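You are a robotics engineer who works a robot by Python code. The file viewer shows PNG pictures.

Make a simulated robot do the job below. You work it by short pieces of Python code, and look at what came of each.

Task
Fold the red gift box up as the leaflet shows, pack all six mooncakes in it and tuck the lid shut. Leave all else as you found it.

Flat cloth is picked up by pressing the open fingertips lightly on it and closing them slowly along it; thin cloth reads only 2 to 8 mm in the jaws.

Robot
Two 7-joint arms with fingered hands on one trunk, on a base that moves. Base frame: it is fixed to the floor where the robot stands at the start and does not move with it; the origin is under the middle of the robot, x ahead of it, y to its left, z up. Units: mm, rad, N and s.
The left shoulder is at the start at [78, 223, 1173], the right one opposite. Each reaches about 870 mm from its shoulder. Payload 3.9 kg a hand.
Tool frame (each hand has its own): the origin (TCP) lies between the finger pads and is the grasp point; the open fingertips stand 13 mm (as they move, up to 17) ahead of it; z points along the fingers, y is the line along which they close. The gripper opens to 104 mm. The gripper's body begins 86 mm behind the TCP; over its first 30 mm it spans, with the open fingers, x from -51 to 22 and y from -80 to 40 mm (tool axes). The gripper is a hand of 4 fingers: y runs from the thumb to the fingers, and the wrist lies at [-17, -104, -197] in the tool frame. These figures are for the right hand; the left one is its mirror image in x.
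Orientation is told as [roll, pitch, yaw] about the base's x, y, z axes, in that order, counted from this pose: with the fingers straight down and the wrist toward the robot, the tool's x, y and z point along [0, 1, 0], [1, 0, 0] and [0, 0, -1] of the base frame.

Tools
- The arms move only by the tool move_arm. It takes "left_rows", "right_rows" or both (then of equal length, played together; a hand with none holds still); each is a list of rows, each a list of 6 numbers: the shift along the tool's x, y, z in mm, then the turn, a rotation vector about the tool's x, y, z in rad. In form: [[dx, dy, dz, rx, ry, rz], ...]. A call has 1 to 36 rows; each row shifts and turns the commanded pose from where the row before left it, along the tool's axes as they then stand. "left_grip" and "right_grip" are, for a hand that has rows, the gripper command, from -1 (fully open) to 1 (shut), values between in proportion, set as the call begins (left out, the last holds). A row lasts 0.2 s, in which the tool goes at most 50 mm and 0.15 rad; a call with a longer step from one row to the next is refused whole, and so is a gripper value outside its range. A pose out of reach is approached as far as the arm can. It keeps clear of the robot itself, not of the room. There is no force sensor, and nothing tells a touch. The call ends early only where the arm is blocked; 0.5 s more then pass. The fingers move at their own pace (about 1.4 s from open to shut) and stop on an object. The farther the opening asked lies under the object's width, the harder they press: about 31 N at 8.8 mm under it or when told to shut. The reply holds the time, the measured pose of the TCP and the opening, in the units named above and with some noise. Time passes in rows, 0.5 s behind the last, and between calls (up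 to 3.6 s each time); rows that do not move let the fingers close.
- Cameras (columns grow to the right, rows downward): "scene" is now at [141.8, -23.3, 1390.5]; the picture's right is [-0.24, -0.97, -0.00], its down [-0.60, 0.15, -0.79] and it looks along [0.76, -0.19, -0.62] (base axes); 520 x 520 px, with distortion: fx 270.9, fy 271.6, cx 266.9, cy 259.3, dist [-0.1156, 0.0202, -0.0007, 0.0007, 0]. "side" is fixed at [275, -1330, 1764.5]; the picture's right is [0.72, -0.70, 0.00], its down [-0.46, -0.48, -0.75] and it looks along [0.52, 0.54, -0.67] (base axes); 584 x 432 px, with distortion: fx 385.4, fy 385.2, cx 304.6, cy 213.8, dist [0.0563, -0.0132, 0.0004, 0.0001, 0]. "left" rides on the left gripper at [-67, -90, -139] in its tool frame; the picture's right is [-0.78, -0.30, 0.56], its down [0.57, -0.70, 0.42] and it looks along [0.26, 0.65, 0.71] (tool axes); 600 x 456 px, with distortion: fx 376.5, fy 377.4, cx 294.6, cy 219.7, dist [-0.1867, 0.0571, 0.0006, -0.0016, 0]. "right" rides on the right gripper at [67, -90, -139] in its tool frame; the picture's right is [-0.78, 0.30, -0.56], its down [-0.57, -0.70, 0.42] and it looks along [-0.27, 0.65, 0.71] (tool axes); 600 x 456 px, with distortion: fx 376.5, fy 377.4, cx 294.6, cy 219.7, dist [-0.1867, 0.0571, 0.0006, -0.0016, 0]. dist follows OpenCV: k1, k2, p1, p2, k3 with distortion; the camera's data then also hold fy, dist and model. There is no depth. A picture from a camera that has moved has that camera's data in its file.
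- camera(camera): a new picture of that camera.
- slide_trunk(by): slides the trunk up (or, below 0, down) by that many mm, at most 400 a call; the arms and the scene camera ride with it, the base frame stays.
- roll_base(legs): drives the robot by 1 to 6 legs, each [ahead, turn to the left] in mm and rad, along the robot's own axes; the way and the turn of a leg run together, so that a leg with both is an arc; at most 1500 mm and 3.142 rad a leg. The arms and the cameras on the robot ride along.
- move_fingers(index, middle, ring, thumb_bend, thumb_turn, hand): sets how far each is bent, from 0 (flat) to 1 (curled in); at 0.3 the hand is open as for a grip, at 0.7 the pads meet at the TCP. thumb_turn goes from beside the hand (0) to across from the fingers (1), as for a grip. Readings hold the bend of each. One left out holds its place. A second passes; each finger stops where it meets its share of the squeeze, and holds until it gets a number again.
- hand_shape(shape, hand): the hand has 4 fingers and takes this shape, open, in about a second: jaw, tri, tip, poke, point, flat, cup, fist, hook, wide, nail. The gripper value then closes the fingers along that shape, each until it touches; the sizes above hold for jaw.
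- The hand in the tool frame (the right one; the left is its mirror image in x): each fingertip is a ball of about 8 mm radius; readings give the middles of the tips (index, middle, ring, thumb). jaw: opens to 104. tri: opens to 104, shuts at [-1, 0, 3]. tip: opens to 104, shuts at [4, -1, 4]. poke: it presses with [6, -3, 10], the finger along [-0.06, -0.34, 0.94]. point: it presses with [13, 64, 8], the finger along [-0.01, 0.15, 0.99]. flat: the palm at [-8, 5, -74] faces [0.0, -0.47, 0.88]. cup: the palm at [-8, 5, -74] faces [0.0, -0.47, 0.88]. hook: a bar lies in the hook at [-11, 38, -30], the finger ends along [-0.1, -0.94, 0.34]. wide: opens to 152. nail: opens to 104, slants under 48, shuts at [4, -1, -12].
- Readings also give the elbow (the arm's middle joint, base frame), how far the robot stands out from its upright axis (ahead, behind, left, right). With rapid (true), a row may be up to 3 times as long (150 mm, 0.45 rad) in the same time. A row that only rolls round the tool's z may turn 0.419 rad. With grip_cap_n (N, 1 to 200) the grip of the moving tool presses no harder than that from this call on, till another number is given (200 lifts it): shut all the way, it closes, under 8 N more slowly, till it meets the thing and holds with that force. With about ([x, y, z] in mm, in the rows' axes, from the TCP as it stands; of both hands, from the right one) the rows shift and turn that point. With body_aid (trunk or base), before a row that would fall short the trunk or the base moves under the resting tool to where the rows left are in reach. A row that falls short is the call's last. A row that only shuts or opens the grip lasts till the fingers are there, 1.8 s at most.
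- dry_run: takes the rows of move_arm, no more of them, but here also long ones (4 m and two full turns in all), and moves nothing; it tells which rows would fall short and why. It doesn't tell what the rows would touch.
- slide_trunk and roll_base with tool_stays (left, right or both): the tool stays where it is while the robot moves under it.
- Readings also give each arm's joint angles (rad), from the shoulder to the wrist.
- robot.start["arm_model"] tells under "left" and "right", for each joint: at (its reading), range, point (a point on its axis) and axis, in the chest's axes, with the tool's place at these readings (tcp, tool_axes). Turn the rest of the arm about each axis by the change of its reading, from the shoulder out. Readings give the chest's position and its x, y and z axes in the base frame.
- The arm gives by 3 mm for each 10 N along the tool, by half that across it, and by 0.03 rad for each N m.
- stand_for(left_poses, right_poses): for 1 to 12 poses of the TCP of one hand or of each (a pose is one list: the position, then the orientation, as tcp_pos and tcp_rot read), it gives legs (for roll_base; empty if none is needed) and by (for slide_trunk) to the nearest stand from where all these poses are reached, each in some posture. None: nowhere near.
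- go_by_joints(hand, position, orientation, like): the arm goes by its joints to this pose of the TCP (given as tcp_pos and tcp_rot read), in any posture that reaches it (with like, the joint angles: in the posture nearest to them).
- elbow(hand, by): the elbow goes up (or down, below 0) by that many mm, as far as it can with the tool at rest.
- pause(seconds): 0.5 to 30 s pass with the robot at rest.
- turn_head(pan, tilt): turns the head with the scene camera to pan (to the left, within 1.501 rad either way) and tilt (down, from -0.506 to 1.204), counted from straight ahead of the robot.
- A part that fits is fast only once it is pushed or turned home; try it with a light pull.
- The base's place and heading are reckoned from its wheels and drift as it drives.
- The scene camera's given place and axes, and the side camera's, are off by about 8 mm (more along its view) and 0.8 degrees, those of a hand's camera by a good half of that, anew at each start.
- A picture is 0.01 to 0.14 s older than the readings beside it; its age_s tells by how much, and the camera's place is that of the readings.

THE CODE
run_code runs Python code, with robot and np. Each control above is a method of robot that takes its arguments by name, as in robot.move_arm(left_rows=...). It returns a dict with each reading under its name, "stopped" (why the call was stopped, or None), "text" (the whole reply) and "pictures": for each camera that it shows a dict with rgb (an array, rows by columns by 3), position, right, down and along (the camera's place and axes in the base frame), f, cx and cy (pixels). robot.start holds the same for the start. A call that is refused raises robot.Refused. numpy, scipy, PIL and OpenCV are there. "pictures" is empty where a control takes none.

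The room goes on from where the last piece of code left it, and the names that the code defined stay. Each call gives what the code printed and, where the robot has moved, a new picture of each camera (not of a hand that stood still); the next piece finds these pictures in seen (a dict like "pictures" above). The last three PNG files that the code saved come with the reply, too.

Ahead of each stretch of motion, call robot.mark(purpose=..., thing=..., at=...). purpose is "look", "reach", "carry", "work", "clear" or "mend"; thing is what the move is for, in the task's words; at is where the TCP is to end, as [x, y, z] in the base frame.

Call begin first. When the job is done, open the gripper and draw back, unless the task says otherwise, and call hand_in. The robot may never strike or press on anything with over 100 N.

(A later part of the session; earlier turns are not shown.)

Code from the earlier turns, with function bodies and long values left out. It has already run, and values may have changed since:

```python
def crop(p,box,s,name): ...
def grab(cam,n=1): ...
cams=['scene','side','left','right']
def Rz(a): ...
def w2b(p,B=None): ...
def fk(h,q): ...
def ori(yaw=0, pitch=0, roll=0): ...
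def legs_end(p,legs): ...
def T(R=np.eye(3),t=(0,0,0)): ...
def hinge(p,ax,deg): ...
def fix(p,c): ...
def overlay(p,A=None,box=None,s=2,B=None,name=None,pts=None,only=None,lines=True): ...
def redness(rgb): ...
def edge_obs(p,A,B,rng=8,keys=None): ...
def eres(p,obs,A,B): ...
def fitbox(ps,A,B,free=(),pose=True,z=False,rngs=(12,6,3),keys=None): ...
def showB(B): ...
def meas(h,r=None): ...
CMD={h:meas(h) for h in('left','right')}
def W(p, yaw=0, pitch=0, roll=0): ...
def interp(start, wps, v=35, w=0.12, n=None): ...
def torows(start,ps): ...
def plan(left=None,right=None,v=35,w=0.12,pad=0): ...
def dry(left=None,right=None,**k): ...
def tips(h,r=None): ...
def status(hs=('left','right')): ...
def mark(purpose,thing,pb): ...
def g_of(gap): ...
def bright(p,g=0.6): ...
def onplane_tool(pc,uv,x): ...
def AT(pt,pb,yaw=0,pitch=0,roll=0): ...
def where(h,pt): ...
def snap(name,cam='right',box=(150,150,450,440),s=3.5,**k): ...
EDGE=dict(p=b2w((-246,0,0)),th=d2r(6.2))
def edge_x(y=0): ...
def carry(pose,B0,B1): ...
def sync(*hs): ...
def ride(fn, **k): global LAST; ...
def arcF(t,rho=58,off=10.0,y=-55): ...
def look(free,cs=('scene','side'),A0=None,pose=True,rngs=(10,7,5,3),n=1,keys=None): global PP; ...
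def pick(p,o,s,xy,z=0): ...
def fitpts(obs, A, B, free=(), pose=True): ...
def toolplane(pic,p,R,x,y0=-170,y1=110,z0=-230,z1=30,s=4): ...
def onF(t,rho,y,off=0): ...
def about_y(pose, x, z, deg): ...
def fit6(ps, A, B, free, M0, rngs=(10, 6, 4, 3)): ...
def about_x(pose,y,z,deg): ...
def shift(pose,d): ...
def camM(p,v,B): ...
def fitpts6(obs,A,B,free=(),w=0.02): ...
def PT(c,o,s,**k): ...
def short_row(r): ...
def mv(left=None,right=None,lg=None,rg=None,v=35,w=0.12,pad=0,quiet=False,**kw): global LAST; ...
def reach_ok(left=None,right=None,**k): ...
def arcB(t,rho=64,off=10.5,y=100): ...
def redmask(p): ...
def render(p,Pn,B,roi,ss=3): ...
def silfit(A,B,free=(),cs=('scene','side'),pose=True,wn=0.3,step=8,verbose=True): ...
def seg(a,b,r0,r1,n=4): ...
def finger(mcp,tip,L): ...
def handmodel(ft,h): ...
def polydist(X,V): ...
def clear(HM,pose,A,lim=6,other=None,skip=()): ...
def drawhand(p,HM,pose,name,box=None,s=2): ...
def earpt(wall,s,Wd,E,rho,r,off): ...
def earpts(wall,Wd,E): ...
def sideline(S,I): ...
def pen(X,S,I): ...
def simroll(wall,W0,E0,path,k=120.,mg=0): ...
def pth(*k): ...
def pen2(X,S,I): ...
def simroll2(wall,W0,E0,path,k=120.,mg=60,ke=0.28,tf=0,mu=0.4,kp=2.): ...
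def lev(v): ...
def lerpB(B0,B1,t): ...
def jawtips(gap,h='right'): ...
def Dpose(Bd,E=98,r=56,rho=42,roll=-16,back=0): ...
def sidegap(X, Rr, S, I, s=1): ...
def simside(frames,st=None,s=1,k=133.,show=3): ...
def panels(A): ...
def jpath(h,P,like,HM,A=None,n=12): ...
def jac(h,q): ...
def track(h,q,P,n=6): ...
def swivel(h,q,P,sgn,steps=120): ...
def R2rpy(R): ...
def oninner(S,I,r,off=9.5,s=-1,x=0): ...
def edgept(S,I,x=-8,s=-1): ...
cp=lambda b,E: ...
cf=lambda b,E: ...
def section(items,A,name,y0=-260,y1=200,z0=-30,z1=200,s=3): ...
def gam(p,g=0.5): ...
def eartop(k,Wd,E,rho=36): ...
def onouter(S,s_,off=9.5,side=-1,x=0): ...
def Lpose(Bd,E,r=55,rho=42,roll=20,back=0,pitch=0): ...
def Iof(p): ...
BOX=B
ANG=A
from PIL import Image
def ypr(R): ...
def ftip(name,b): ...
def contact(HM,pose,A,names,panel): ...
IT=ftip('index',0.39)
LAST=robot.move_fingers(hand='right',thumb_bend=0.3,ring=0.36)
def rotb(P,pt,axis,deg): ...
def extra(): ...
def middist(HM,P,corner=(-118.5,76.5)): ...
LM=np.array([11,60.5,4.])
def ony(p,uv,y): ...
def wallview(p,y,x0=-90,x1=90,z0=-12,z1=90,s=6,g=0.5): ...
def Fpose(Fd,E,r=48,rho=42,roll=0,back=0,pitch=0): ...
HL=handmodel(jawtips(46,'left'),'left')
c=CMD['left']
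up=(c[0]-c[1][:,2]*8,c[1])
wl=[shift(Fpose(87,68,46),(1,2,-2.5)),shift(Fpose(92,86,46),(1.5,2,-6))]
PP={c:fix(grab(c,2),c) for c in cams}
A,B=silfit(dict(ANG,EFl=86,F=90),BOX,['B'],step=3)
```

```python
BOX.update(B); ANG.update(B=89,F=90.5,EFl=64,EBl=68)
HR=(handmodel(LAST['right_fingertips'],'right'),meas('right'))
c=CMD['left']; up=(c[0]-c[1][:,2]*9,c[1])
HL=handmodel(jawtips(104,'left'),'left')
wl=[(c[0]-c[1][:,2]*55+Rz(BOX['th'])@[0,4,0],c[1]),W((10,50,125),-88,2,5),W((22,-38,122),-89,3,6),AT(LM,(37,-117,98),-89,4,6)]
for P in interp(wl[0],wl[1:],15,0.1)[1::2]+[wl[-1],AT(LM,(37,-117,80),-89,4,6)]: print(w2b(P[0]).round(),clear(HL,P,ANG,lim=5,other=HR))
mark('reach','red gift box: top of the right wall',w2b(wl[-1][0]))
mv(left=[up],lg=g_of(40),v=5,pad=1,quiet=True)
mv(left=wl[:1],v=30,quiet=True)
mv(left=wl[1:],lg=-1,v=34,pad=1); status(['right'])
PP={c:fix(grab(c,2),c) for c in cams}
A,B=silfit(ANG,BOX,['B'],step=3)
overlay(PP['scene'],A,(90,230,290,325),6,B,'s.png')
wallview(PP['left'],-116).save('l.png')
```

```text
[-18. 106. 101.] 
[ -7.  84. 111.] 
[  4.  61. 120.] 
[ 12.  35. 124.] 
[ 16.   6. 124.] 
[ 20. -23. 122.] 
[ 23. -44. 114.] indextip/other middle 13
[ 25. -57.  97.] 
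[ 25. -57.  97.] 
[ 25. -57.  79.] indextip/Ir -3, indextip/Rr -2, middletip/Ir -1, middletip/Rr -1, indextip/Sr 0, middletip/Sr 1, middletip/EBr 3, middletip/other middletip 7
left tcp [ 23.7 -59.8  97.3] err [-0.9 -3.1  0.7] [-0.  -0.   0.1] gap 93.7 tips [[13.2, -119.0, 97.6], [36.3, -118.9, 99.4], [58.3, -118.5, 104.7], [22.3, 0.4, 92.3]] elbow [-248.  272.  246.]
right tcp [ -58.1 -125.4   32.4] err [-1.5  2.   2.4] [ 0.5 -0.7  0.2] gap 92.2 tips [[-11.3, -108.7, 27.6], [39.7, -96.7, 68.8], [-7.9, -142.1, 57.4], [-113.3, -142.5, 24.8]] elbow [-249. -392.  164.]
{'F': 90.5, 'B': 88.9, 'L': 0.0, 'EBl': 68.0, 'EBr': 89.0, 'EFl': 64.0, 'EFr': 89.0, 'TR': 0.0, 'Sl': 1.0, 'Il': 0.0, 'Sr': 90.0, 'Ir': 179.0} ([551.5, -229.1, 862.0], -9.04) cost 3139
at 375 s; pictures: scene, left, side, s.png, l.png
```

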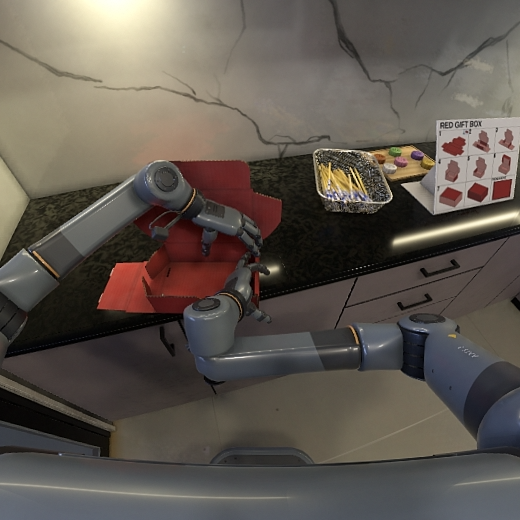

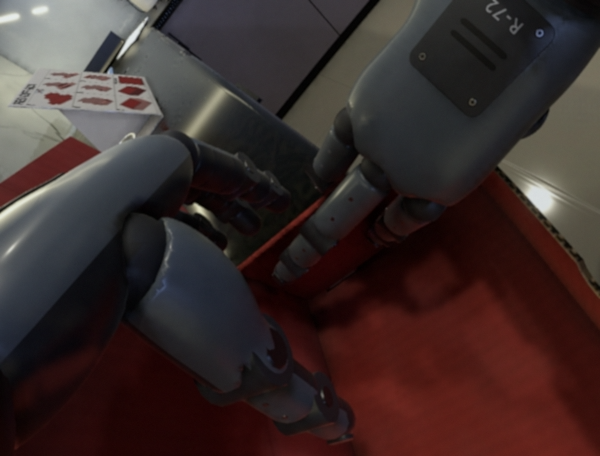

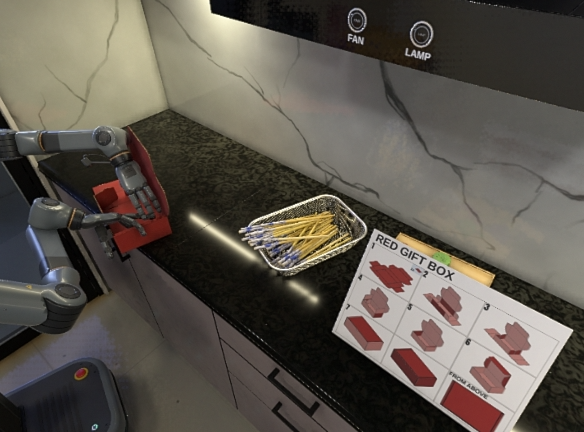

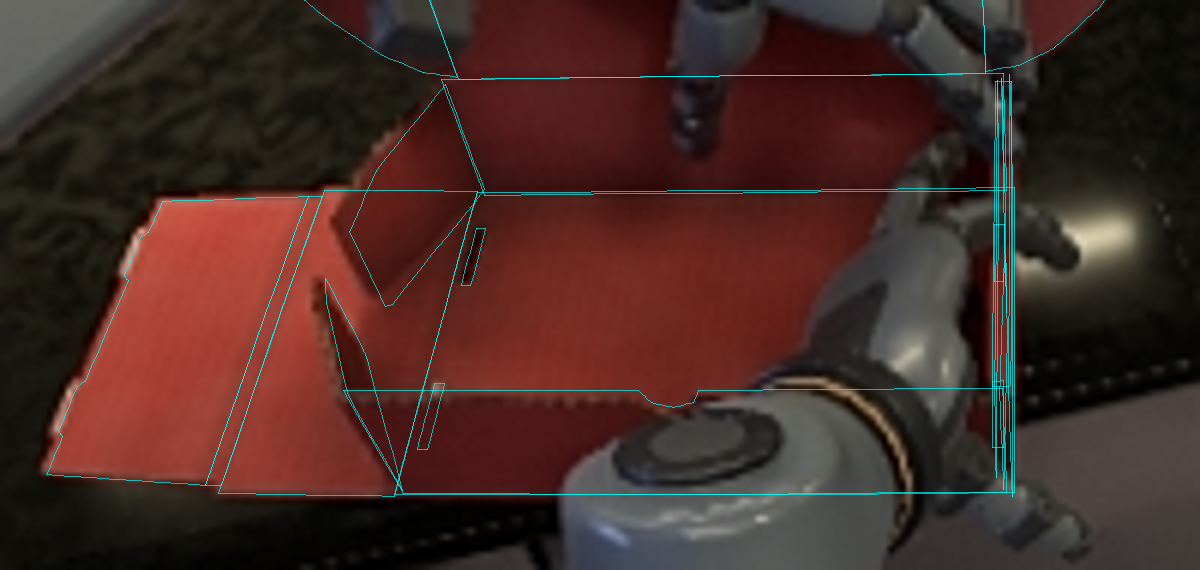

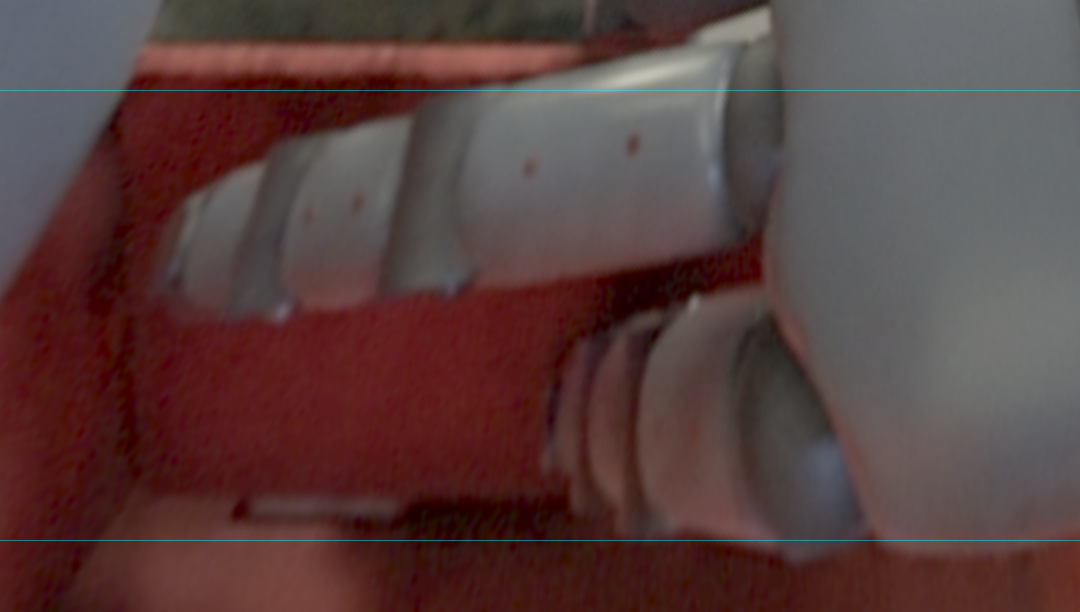

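```python
La=PP['left']; ANG['F']=87
mark('work','red gift box: press the top of the right wall down',(25,-57,78))
mv(left=[AT(LM,(37,-115.5,87),-89,3.5,5),(*AT(LM,(38,-113,66),-89,3,5),5)],v=12,pad=1); status(['right']); print(LAST['left_fingertips']); extra()
Lb=fix(grab('left',3),'left')
a=wallview(La,-116); b=wallview(Lb,-116)
im=Image.new('RGB',(a.width,2*a.height)); im.paste(a,(0,0)); im.paste(b,(0,a.height)); im.save('l.png')
```

```text
left tcp [ 23.  -57.4  78.9] err [-2.6 -4.7 13. ] [-2.4  0.1  0.1] gap 93.0 tips [[12.9, -118.0, 82.2], [35.9, -118.4, 82.7], [57.7, -116.0, 87.3], [21.6, 2.7, 72.4]] elbow [-252.  271.  237.]
right tcp [ -58.6 -125.5   32.3] err [-2.   1.8  2.3] [ 0.5 -0.6  0. ] gap 92.3 tips [[-11.8, -109.1, 27.4], [39.4, -97.3, 68.5], [-8.4, -142.4, 57.2], [-113.8, -142.5, 24.8]] elbow [-249. -392.  164.]
[[-11.5, 60.5, 1.3], [11.4, 61.4, 3.0], [33.6, 59.8, 0.3], [-0.3, -60.4, 0.8]]
['clock: 376.5']
at 377 s; pictures: scene, left, side, l.png
```

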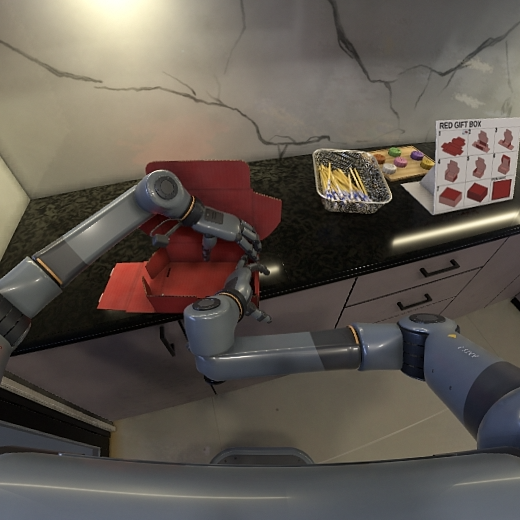

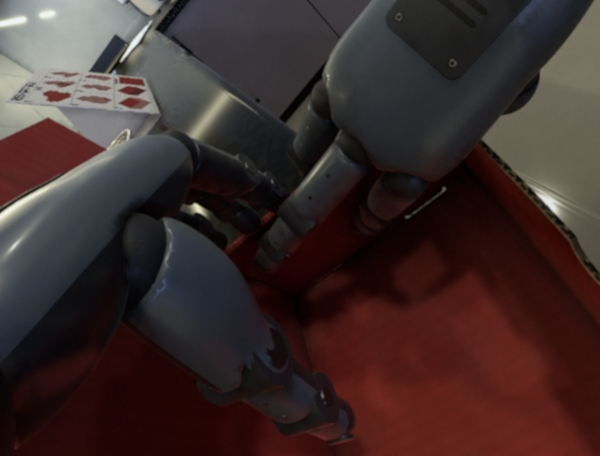

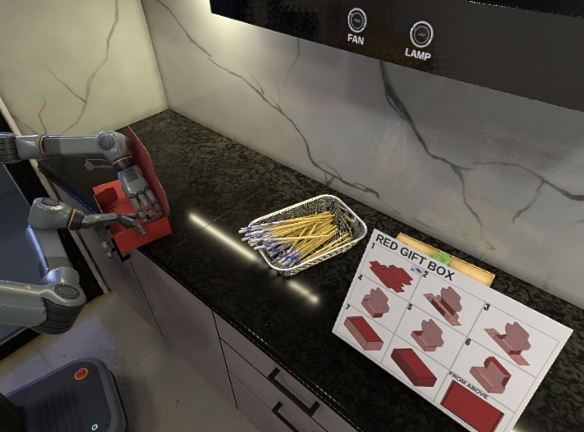

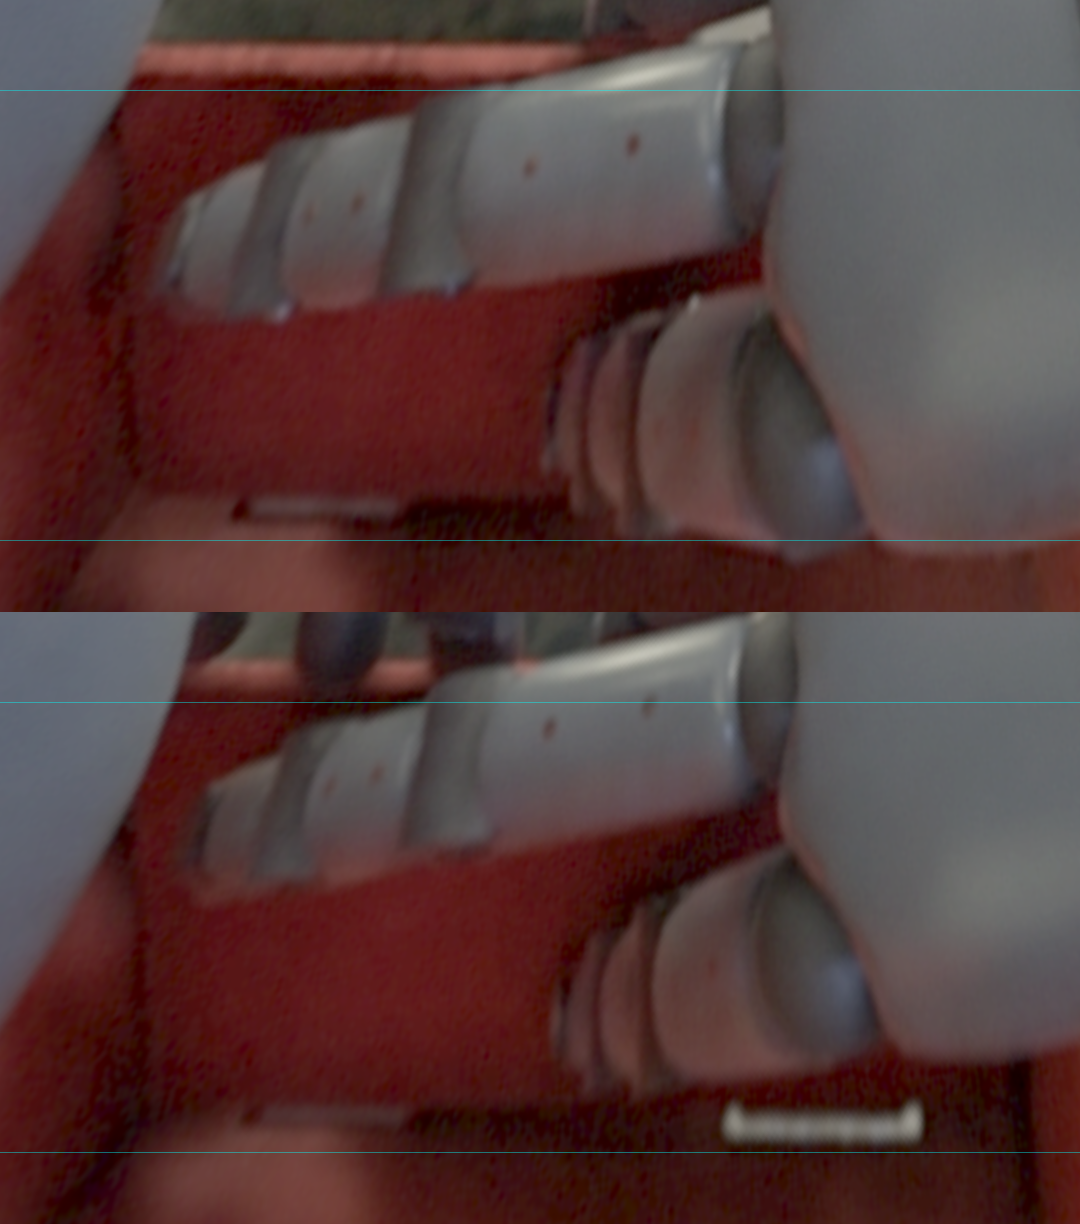

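```python
La=Lb
P=rotb(CMD['right'],(0,-130,76),(1,0,0),13); P=shift((P[0]+P[1]@np.array([0,0,3.]),P[1]),(0,-1.5,0)); print(w2b(CMD['right'][0]+CMD['right'][1]@IT),w2b(P[0]+P[1]@IT))
mark('clear','red gift box: right wall, check that the tabs hold',w2b(P[0]))
mv(right=[P],v=4,w=0.06,pad=1); status(['left']); extra()
Lb=fix(grab('left',3),'left')
a=wallview(La,-116); b=wallview(Lb,-116)
im=Image.new('RGB',(a.width,2*a.height)); im.paste(a,(0,0)); im.paste(b,(0,a.height)); im.save('l.png')
```

```text
[ -11.8 -111.    24.3] [ -11.  -102.6   27.3]
right tcp [ -57.6 -120.9   30.7] err [-1.8 -1.1  1.6] [ 0.  -0.3 -0.2] gap 90.5 tips [[-13.0, -103.4, 29.0], [40.6, -101.3, 71.8], [-7.4, -142.9, 51.2], [-112.9, -135.8, 19.9]] elbow [-261. -416.  160.]
left tcp [ 22.9 -59.1  79.1] err [-2.7 -6.5 13.2] [-2.4  0.2  0.2] gap 93.3 tips [[13.2, -114.5, 78.9], [35.1, -117.8, 81.5], [57.7, -117.6, 87.4], [21.4, 0.9, 72.6]] elbow [-252.  270.  239.]
['clock: 378.8']
at 379 s; pictures: scene, right, side, l.png
```

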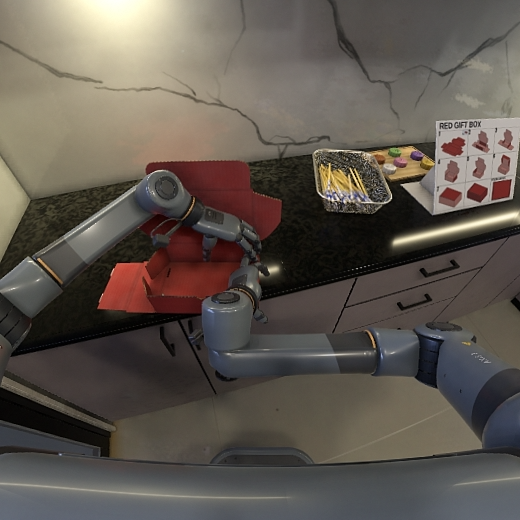

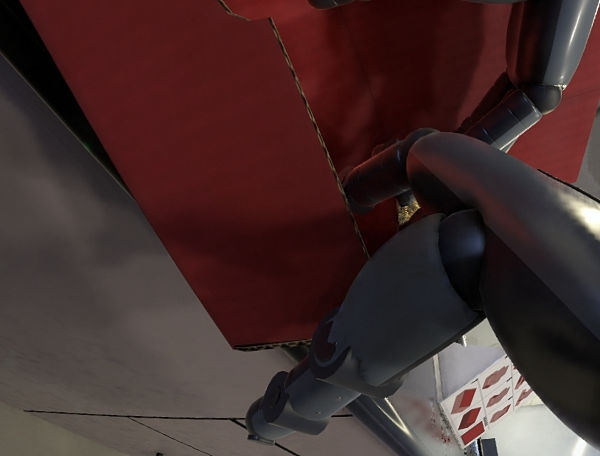

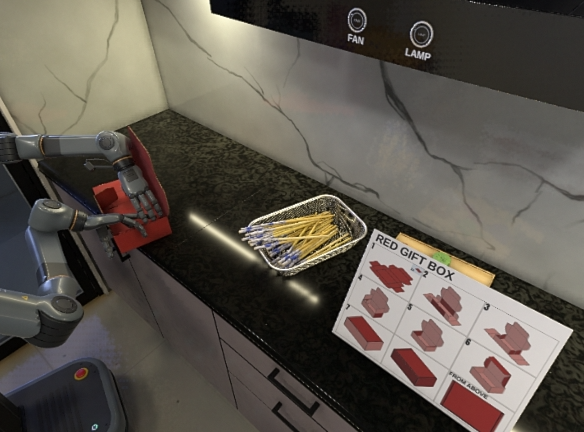

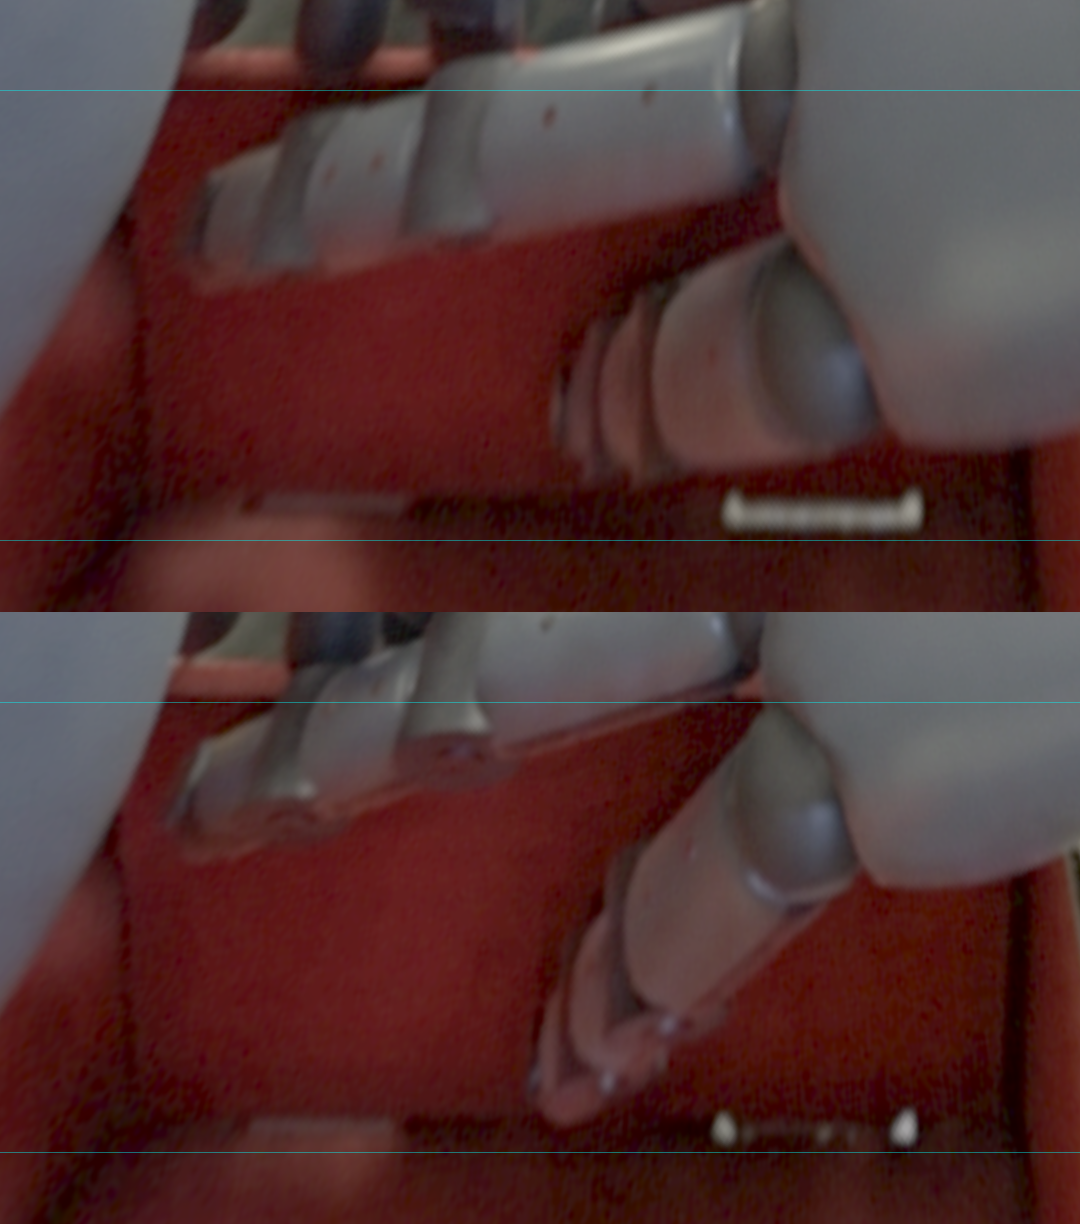

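```python
La=Lb
mv(left=[AT(LM,(37,-116,84),-89,3.5,5),(*AT(LM,(36,-116,108),-89,4,6),20)],v=7,pad=1); status(['right']); extra()
PP={c:fix(grab(c,3),c) for c in cams}; Lb=PP['left']
a=wallview(La,-116); b=wallview(Lb,-116)
im=Image.new('RGB',(a.width,2*a.height)); im.paste(a,(0,0)); im.paste(b,(0,a.height)); im.save('l.png')
A,B=silfit(ANG,BOX,['B'],step=3)
```

```text
left tcp [ 22.9 -56.9 107. ] err [-0.7 -1.2  0.4] [ 0.2  0.  -0.2] gap 93.8 tips [[13.0, -113.3, 106.0], [35.4, -117.3, 107.5], [57.2, -115.8, 114.1], [21.8, 3.3, 102.2]] elbow [-249.  276.  252.]
right tcp [ -55.6 -121.    28.3] err [ 0.2 -1.2 -0.8] [-0.1  0.2  0.1] gap 90.9 tips [[-10.1, -103.4, 26.0], [42.8, -100.8, 68.5], [-5.2, -142.7, 48.5], [-111.0, -136.1, 18.0]] elbow [-261. -416.  160.]
['clock: 382.9']
{'F': 87.0, 'B': 88.3, 'L': 0.0, 'EBl': 68.0, 'EBr': 89.0, 'EFl': 64.0, 'EFr': 89.0, 'TR': 0.0, 'Sl': 1.0, 'Il': 0.0, 'Sr': 90.0, 'Ir': 179.0} ([551.9, -225.4, 862.0], -9.49) cost 3017
at 384 s; pictures: scene, left, side, l.png
```

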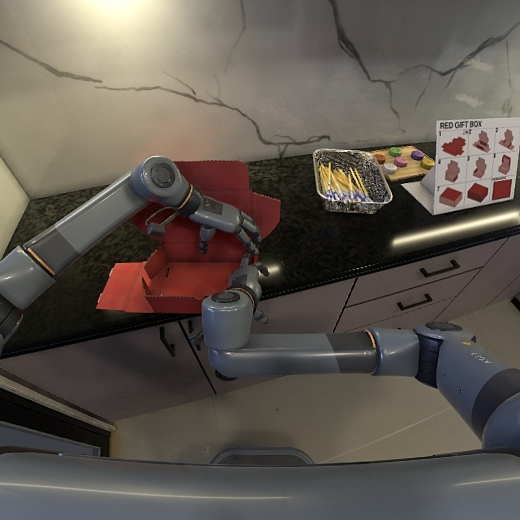

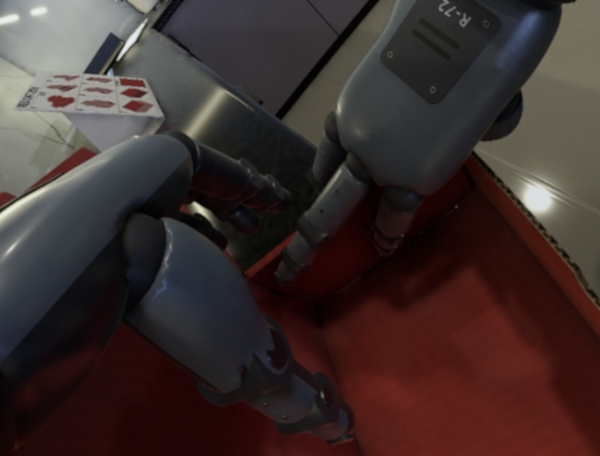

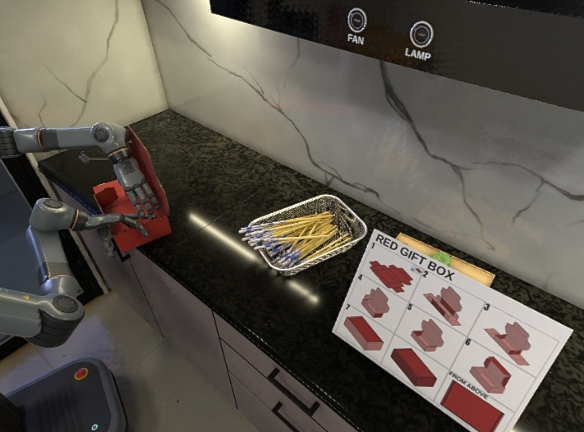

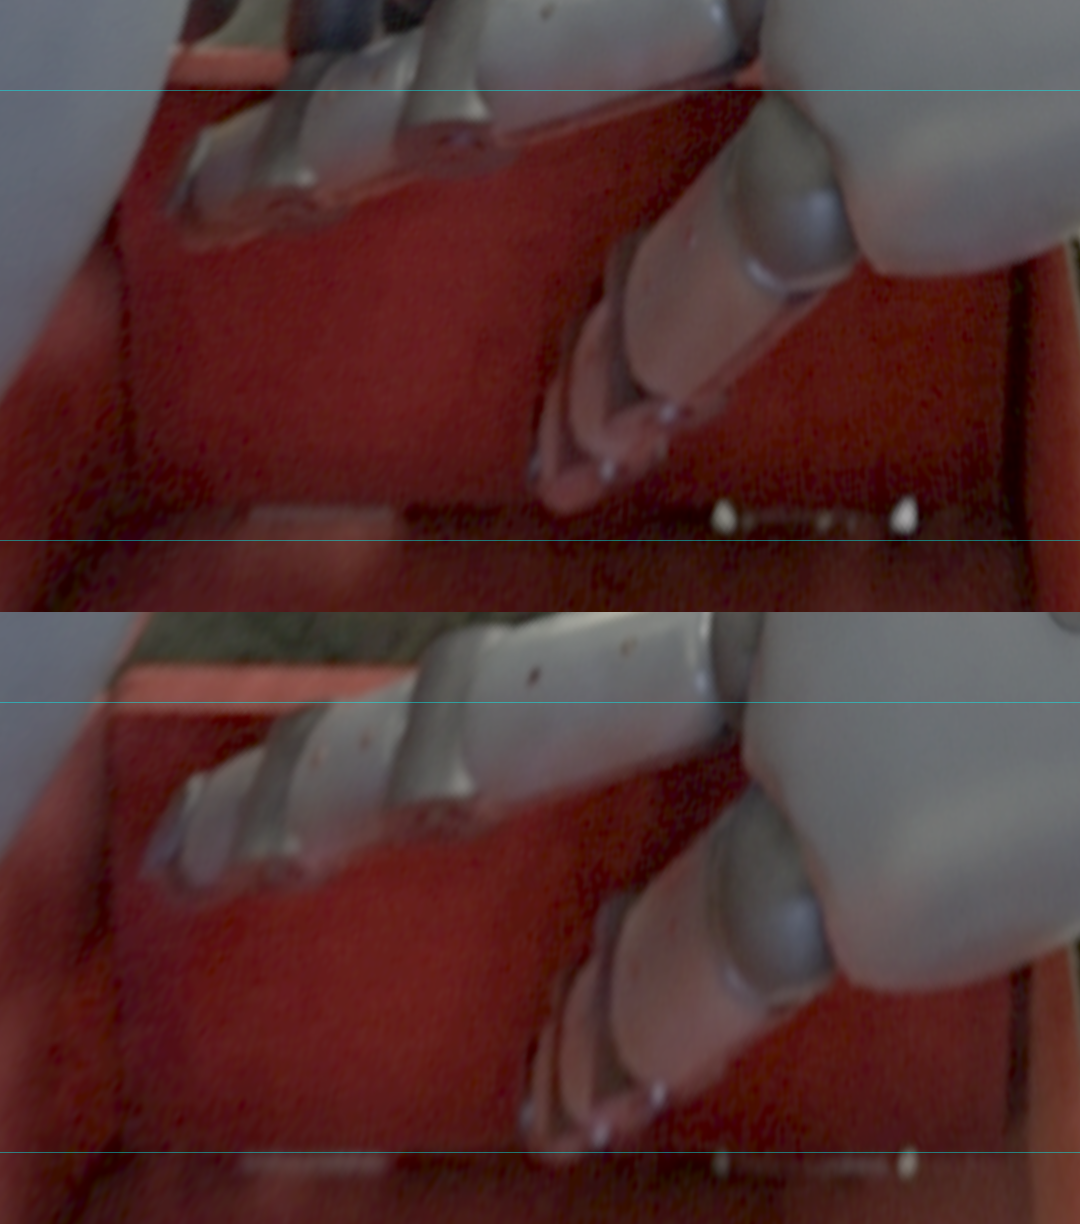

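```python
BOX.update(B); ANG.update(B=88.3,Ir=180,EBl=62,EFl=60)
print(EDGE); print({k:(v if not hasattr(v,'shape') else v.round(3).tolist()) for k,v in LAST.items() if k not in('text','pictures')})
```

```text
{'p': array([ 485. , -213.2,  862. ]), 'th': np.float64(0.10821041362364843)}
{'stopped': None, 'clock': 382.9, 'left_tcp_pos': [564.8, -289.3, 969.0], 'left_tcp_rot': [0.104, -0.066, -1.714], 'left_finger_gap': 93.8, 'left_shape': 'jaw', 'left_bend': [0.33, 0.3, 0.3, 0.36, 0.98], 'left_fingertips': [[-11.1, 56.1, 3.6], [11.2, 60.5, 4.7], [33.6, 59.8, 0.3], [-0.3, -60.4, 0.8]], 'left_joint angles': [0.794, 0.876, -0.724, 1.494, -1.44, 1.166, 2.066], 'left_elbow': [348.8, 81.9, 1114.4], 'right_tcp_pos': [477.2, -340.3, 890.3], 'right_tcp_rot': [-0.482, -0.174, 0.059], 'right_finger_gap': 90.9, 'right_shape': 'fingers', 'right_bend': [0.38, 0.0, 0.39, 0.35, 0.99], 'right_fingertips': [[11.5, 47.1, 6.0], [-11.6, 105.9, -19.0], [-34.0, 47.4, 4.1], [-2.4, -58.2, 1.5]], 'right_joint angles': [0.71, 0.408, -1.368, 1.925, -0.166, -1.791, 1.119], 'right_elbow': [228.1, -599.0, 1021.5], "left joints allow a turn about the tool's z of": [5.411, -0.698], 'trunk travel left (down, up)': [-674.0, 266.0], 'robot x, y, heading': [3.6, -269.4, -0.165], 'stands out': [627.0, 244.0, 483.0, 340.0], 'chest position': [5.5, -270.3, 1221.8], 'chest axes': [[0.9854, -0.1703, -0.0002], [0.1703, 0.9854, -0.0002], [0.0002, 0.0001, 1.0]], 'head pan, tilt': [-0.002, 0.852]}
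at 384 s; pictures: none, as the robot has not moved
```

```python
HMr=handmodel(LAST['right_fingertips'],'right'); HL=handmodel(jawtips(104,'left'),'left')
r0=CMD['right']; r1=rotb(r0,(0,-104,27),(1,0,0),5); r1=(r1[0]-r1[1][:,2]*4,r1[1])
r2=(r1[0]-r1[1][:,2]*45,r1[1]); r3=W((-70,-95,112),0,6,-10); r4=W((-90,-100,122),-12,5,0)
wr=[r1,r2,r3,r4]
wl=[W((10,20,125),-85,5,6),W((-50,110,135),-70,12,4),W((-130,130,135),-55,22,0)]
ps=plan(wl,wr,v=30,w=0.12)
for a,b in zip(ps['left'],ps['right']): print(w2b(a[0]).round(),w2b(b[0]).round(),'L:',clear(HL,a,ANG,lim=5),'R:',clear(HMr,b,ANG,lim=5,other=(HL,a)))
print(clear(HMr,meas('right'),ANG,lim=5))
```

```text
[ 19. -33. 113.] [ -56. -123.   31.] L:  R: middle/other indextip -1, ring/Rr 2, middletip/Rr 2, ring/Sr 2, middletip/Ir 3, indextip/Ir 4
[ 15.  -7. 119.] [ -62. -116.   51.] L:  R: ringtip/Rr 3, ringtip/Sr 4, middle/other indextip 8
[ 10.  20. 125.] [ -67. -108.   72.] L:  R: 
[ -5.  43. 128.] [ -68. -104.   85.] L:  R: 
[-20.  65. 130.] [-69. -99.  99.] L:  R: 
[-35.  88. 133.] [-70. -95. 112.] L:  R: 
[-50. 110. 135.] [-77. -97. 115.] L:  R: 
[-77. 117. 135.] [-83. -98. 119.] L:  R: 
[-103.  123.  135.] [ -90. -100.  122.] L:  R: 
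[-130.  130.  135.] [ -90. -100.  122.] L:  R: 
ring/Rr -0, ring/Sr 0, indextip/Ir 1, middletip/Rr 4, middletip/Ir 4, indextip/EFr 4
at 384 s; pictures: none, as the robot has not moved
```

```python
mark('clear','red gift box: right wall',(-90,-100,122))
mv(left=wl[:2],right=[r0,r0,r1,r2],v=28,quiet=True)
mv(left=wl[2:],right=[r3,r4],rg=g_of(56),v=34)
PP={c:fix(grab(c,2),c) for c in cams}
A,B=silfit(ANG,BOX,['B'],step=3)
overlay(PP['scene'],A,(90,200,290,325),6,B,'s.png',lines=False)
crop(bright(PP['right'],0.5),(100,60,520,400),3,'r.png')
crop(bright(PP['left'],0.5),(0,0,600,456),2,'l.png')
```

```text
left tcp [-130.8  127.8  135.6] err [-0.8 -2.2  0.6] [-0.1 -0.  -0. ] gap 95.9 tips [[-110.0, 75.9, 154.0], [-88.5, 86.9, 154.0], [-71.4, 101.6, 157.8], [-162.9, 173.2, 112.1]] elbow [-549.  354.  275.]
right tcp [ -92.1 -101.1  123.8] err [-2.1 -1.1  1.8] [ 0.1  0.2 -0.2] gap 55.0 tips [[-55.4, -98.6, 123.4], [-59.6, -119.0, 122.5], [-64.6, -141.5, 127.4], [-126.8, -93.7, 118.2]] elbow [-322. -346.  103.]
{'F': 87.0, 'B': 88.2, 'L': 0.0, 'EBl': 62.0, 'EBr': 89.0, 'EFl': 60.0, 'EFr': 89.0, 'TR': 0.0, 'Sl': 1.0, 'Il': 0.0, 'Sr': 90.0, 'Ir': 180.0} ([552.1, -226.1, 862.0], -9.5) cost 2228
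at 390 s; pictures: scene, right, left, side, s.png, r.png, l.png
```

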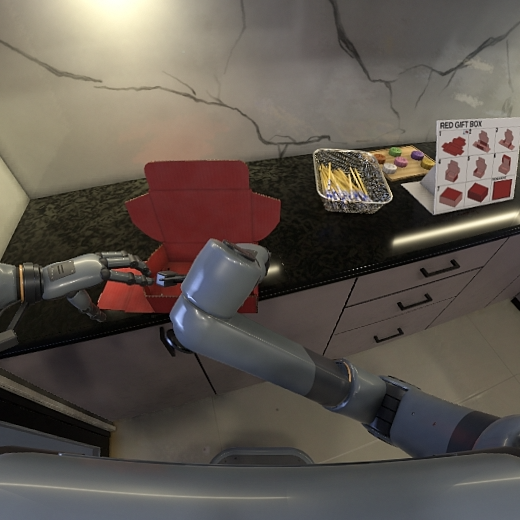

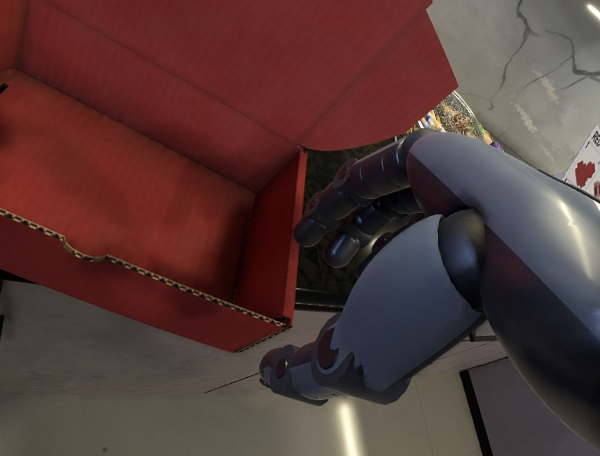

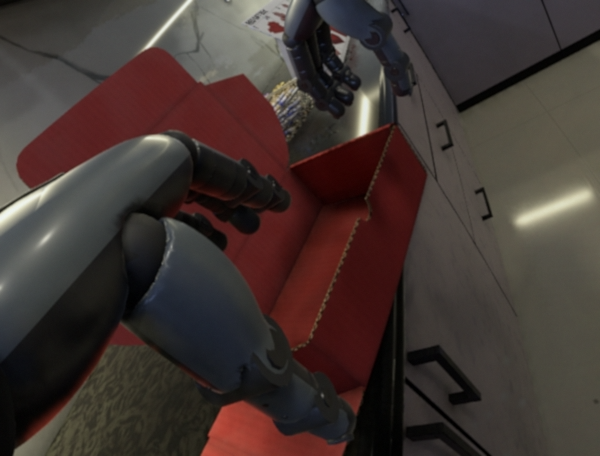

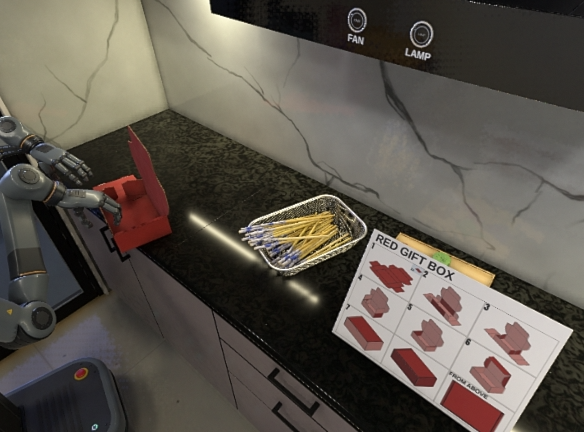

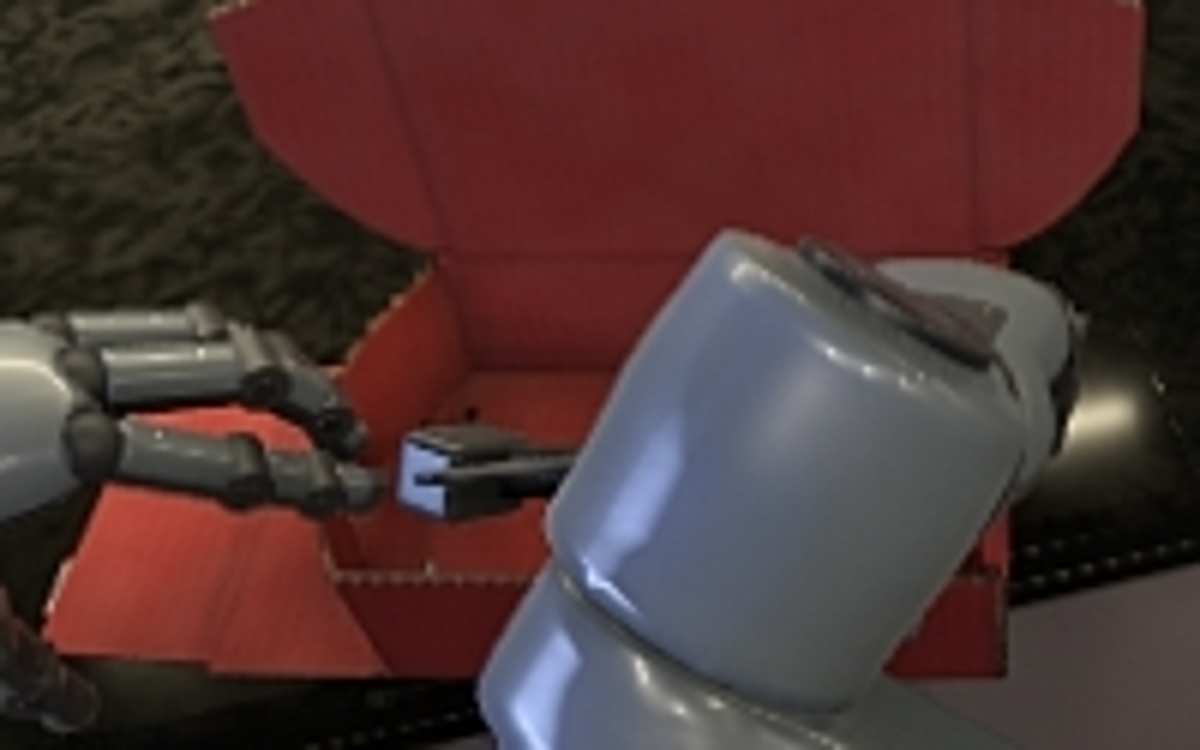

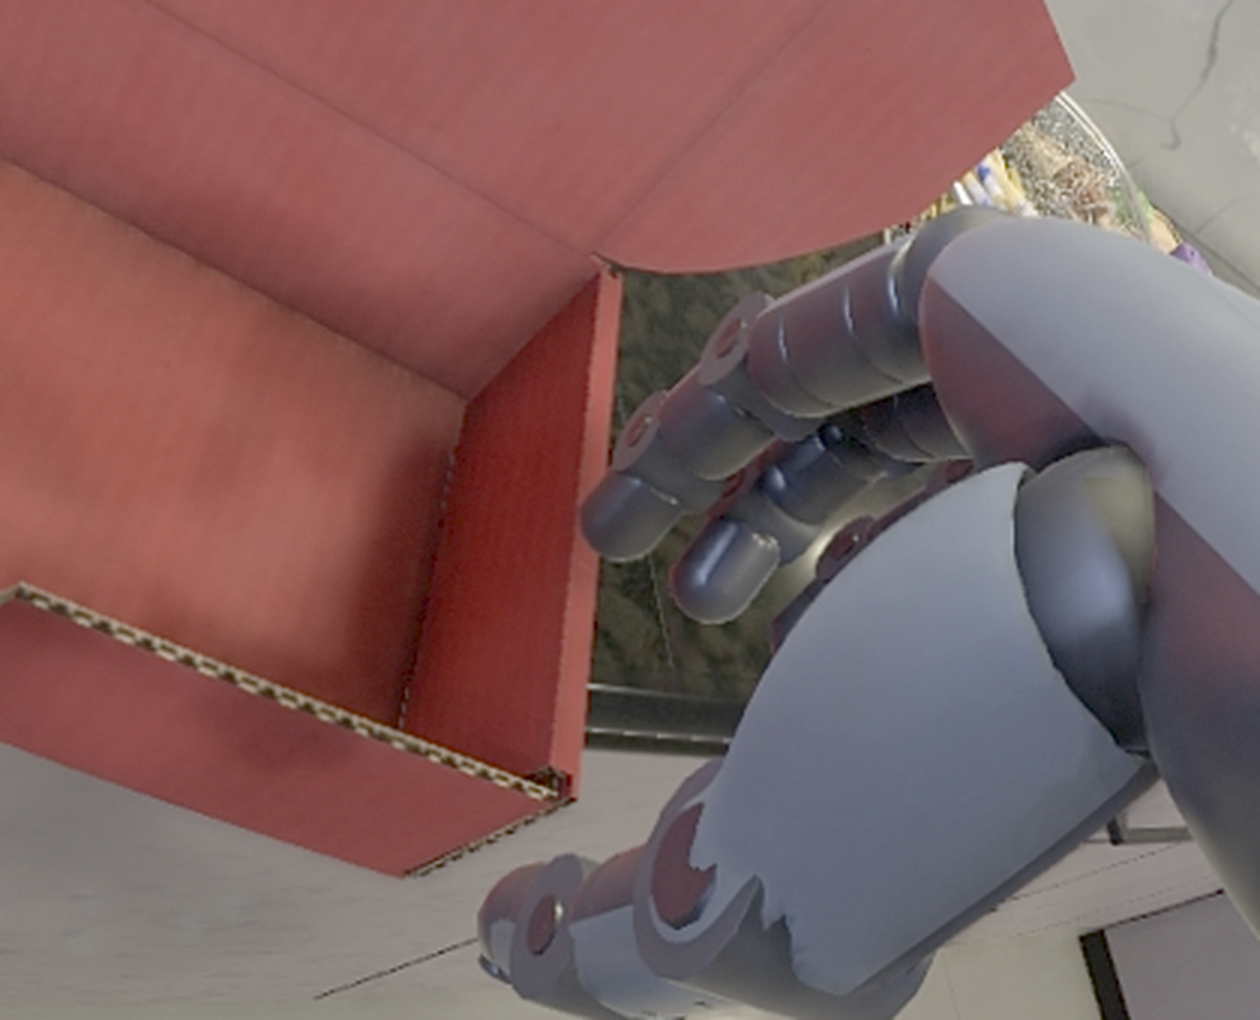

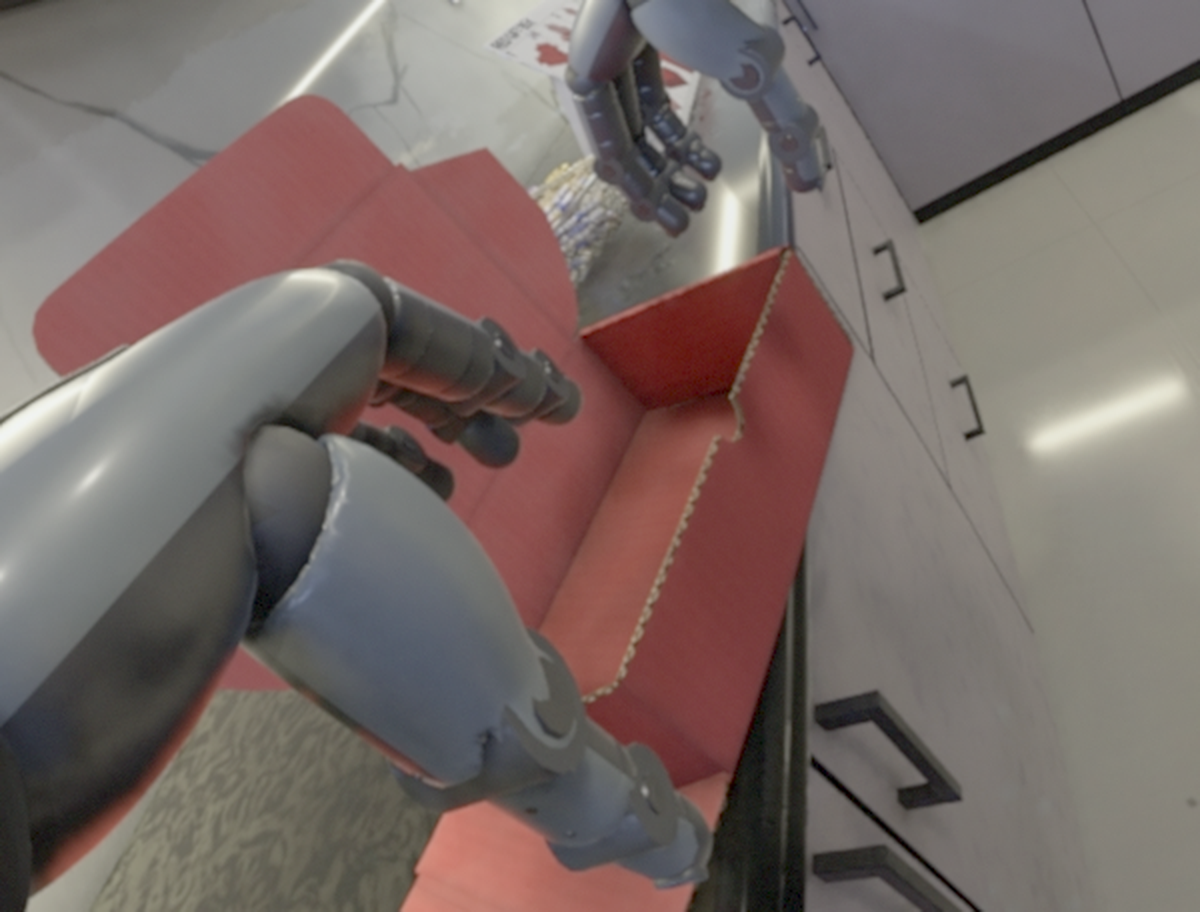

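```python
BOX.update(B)
mark('reach','red gift box: front wall, to turn the box for its left side',(-145,80,124))
ride(robot.roll_base,legs=[[0,0.43]]); status()
PP={c:fix(grab(c,2),c) for c in cams}
A,B=silfit(ANG,BOX,['B'],cs=('scene',),step=5)
A2_,B2_=silfit(ANG,BOX,['B'],cs=('side',),step=5)
overlay(PP['scene'],A,(200,130,460,360),4,B,'s.png')
overlay(bright(PP['right'],0.6),A,None,2,B,'r.png')
```

```text
None [3.0, -271.6, 0.251] [5.6, -270.2, 1220.0]
left tcp [-273.3  270.1  134.3] err [ 0.2 -2.3  0.6] [-0.1 -0.1 -0. ] gap 95.9 tips [[-232.9, 231.3, 152.7], [-217.8, 250.2, 152.7], [-208.4, 270.6, 156.5], [-321.3, 298.2, 110.8]] elbow [-748.  305.  274.]
right tcp [-145.7   77.9  124.3] err [-1.4 -1.9  1.8] [ 0.   0.2 -0.2] gap 55.3 tips [[-113.4, 95.5, 123.9], [-108.7, 75.1, 122.9], [-104.0, 52.6, 127.8], [-180.3, 70.3, 118.7]] elbow [-257. -239.  102.]
{'F': 87.0, 'B': 88.5, 'L': 0.0, 'EBl': 62.0, 'EBr': 89.0, 'EFl': 60.0, 'EFr': 89.0, 'TR': 0.0, 'Sl': 1.0, 'Il': 0.0, 'Sr': 90.0, 'Ir': 180.0} ([550.8, -229.0, 862.0], -10.04) cost 1001
{'F': 87.0, 'B': 88.8, 'L': 0.0, 'EBl': 62.0, 'EBr': 89.0, 'EFl': 60.0, 'EFr': 89.0, 'TR': 0.0, 'Sl': 1.0, 'Il': 0.0, 'Sr': 90.0, 'Ir': 180.0} ([553.9, -227.7, 862.0], -9.51) cost 124
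at 393 s; pictures: scene, right, left, side, s.png, r.png
```

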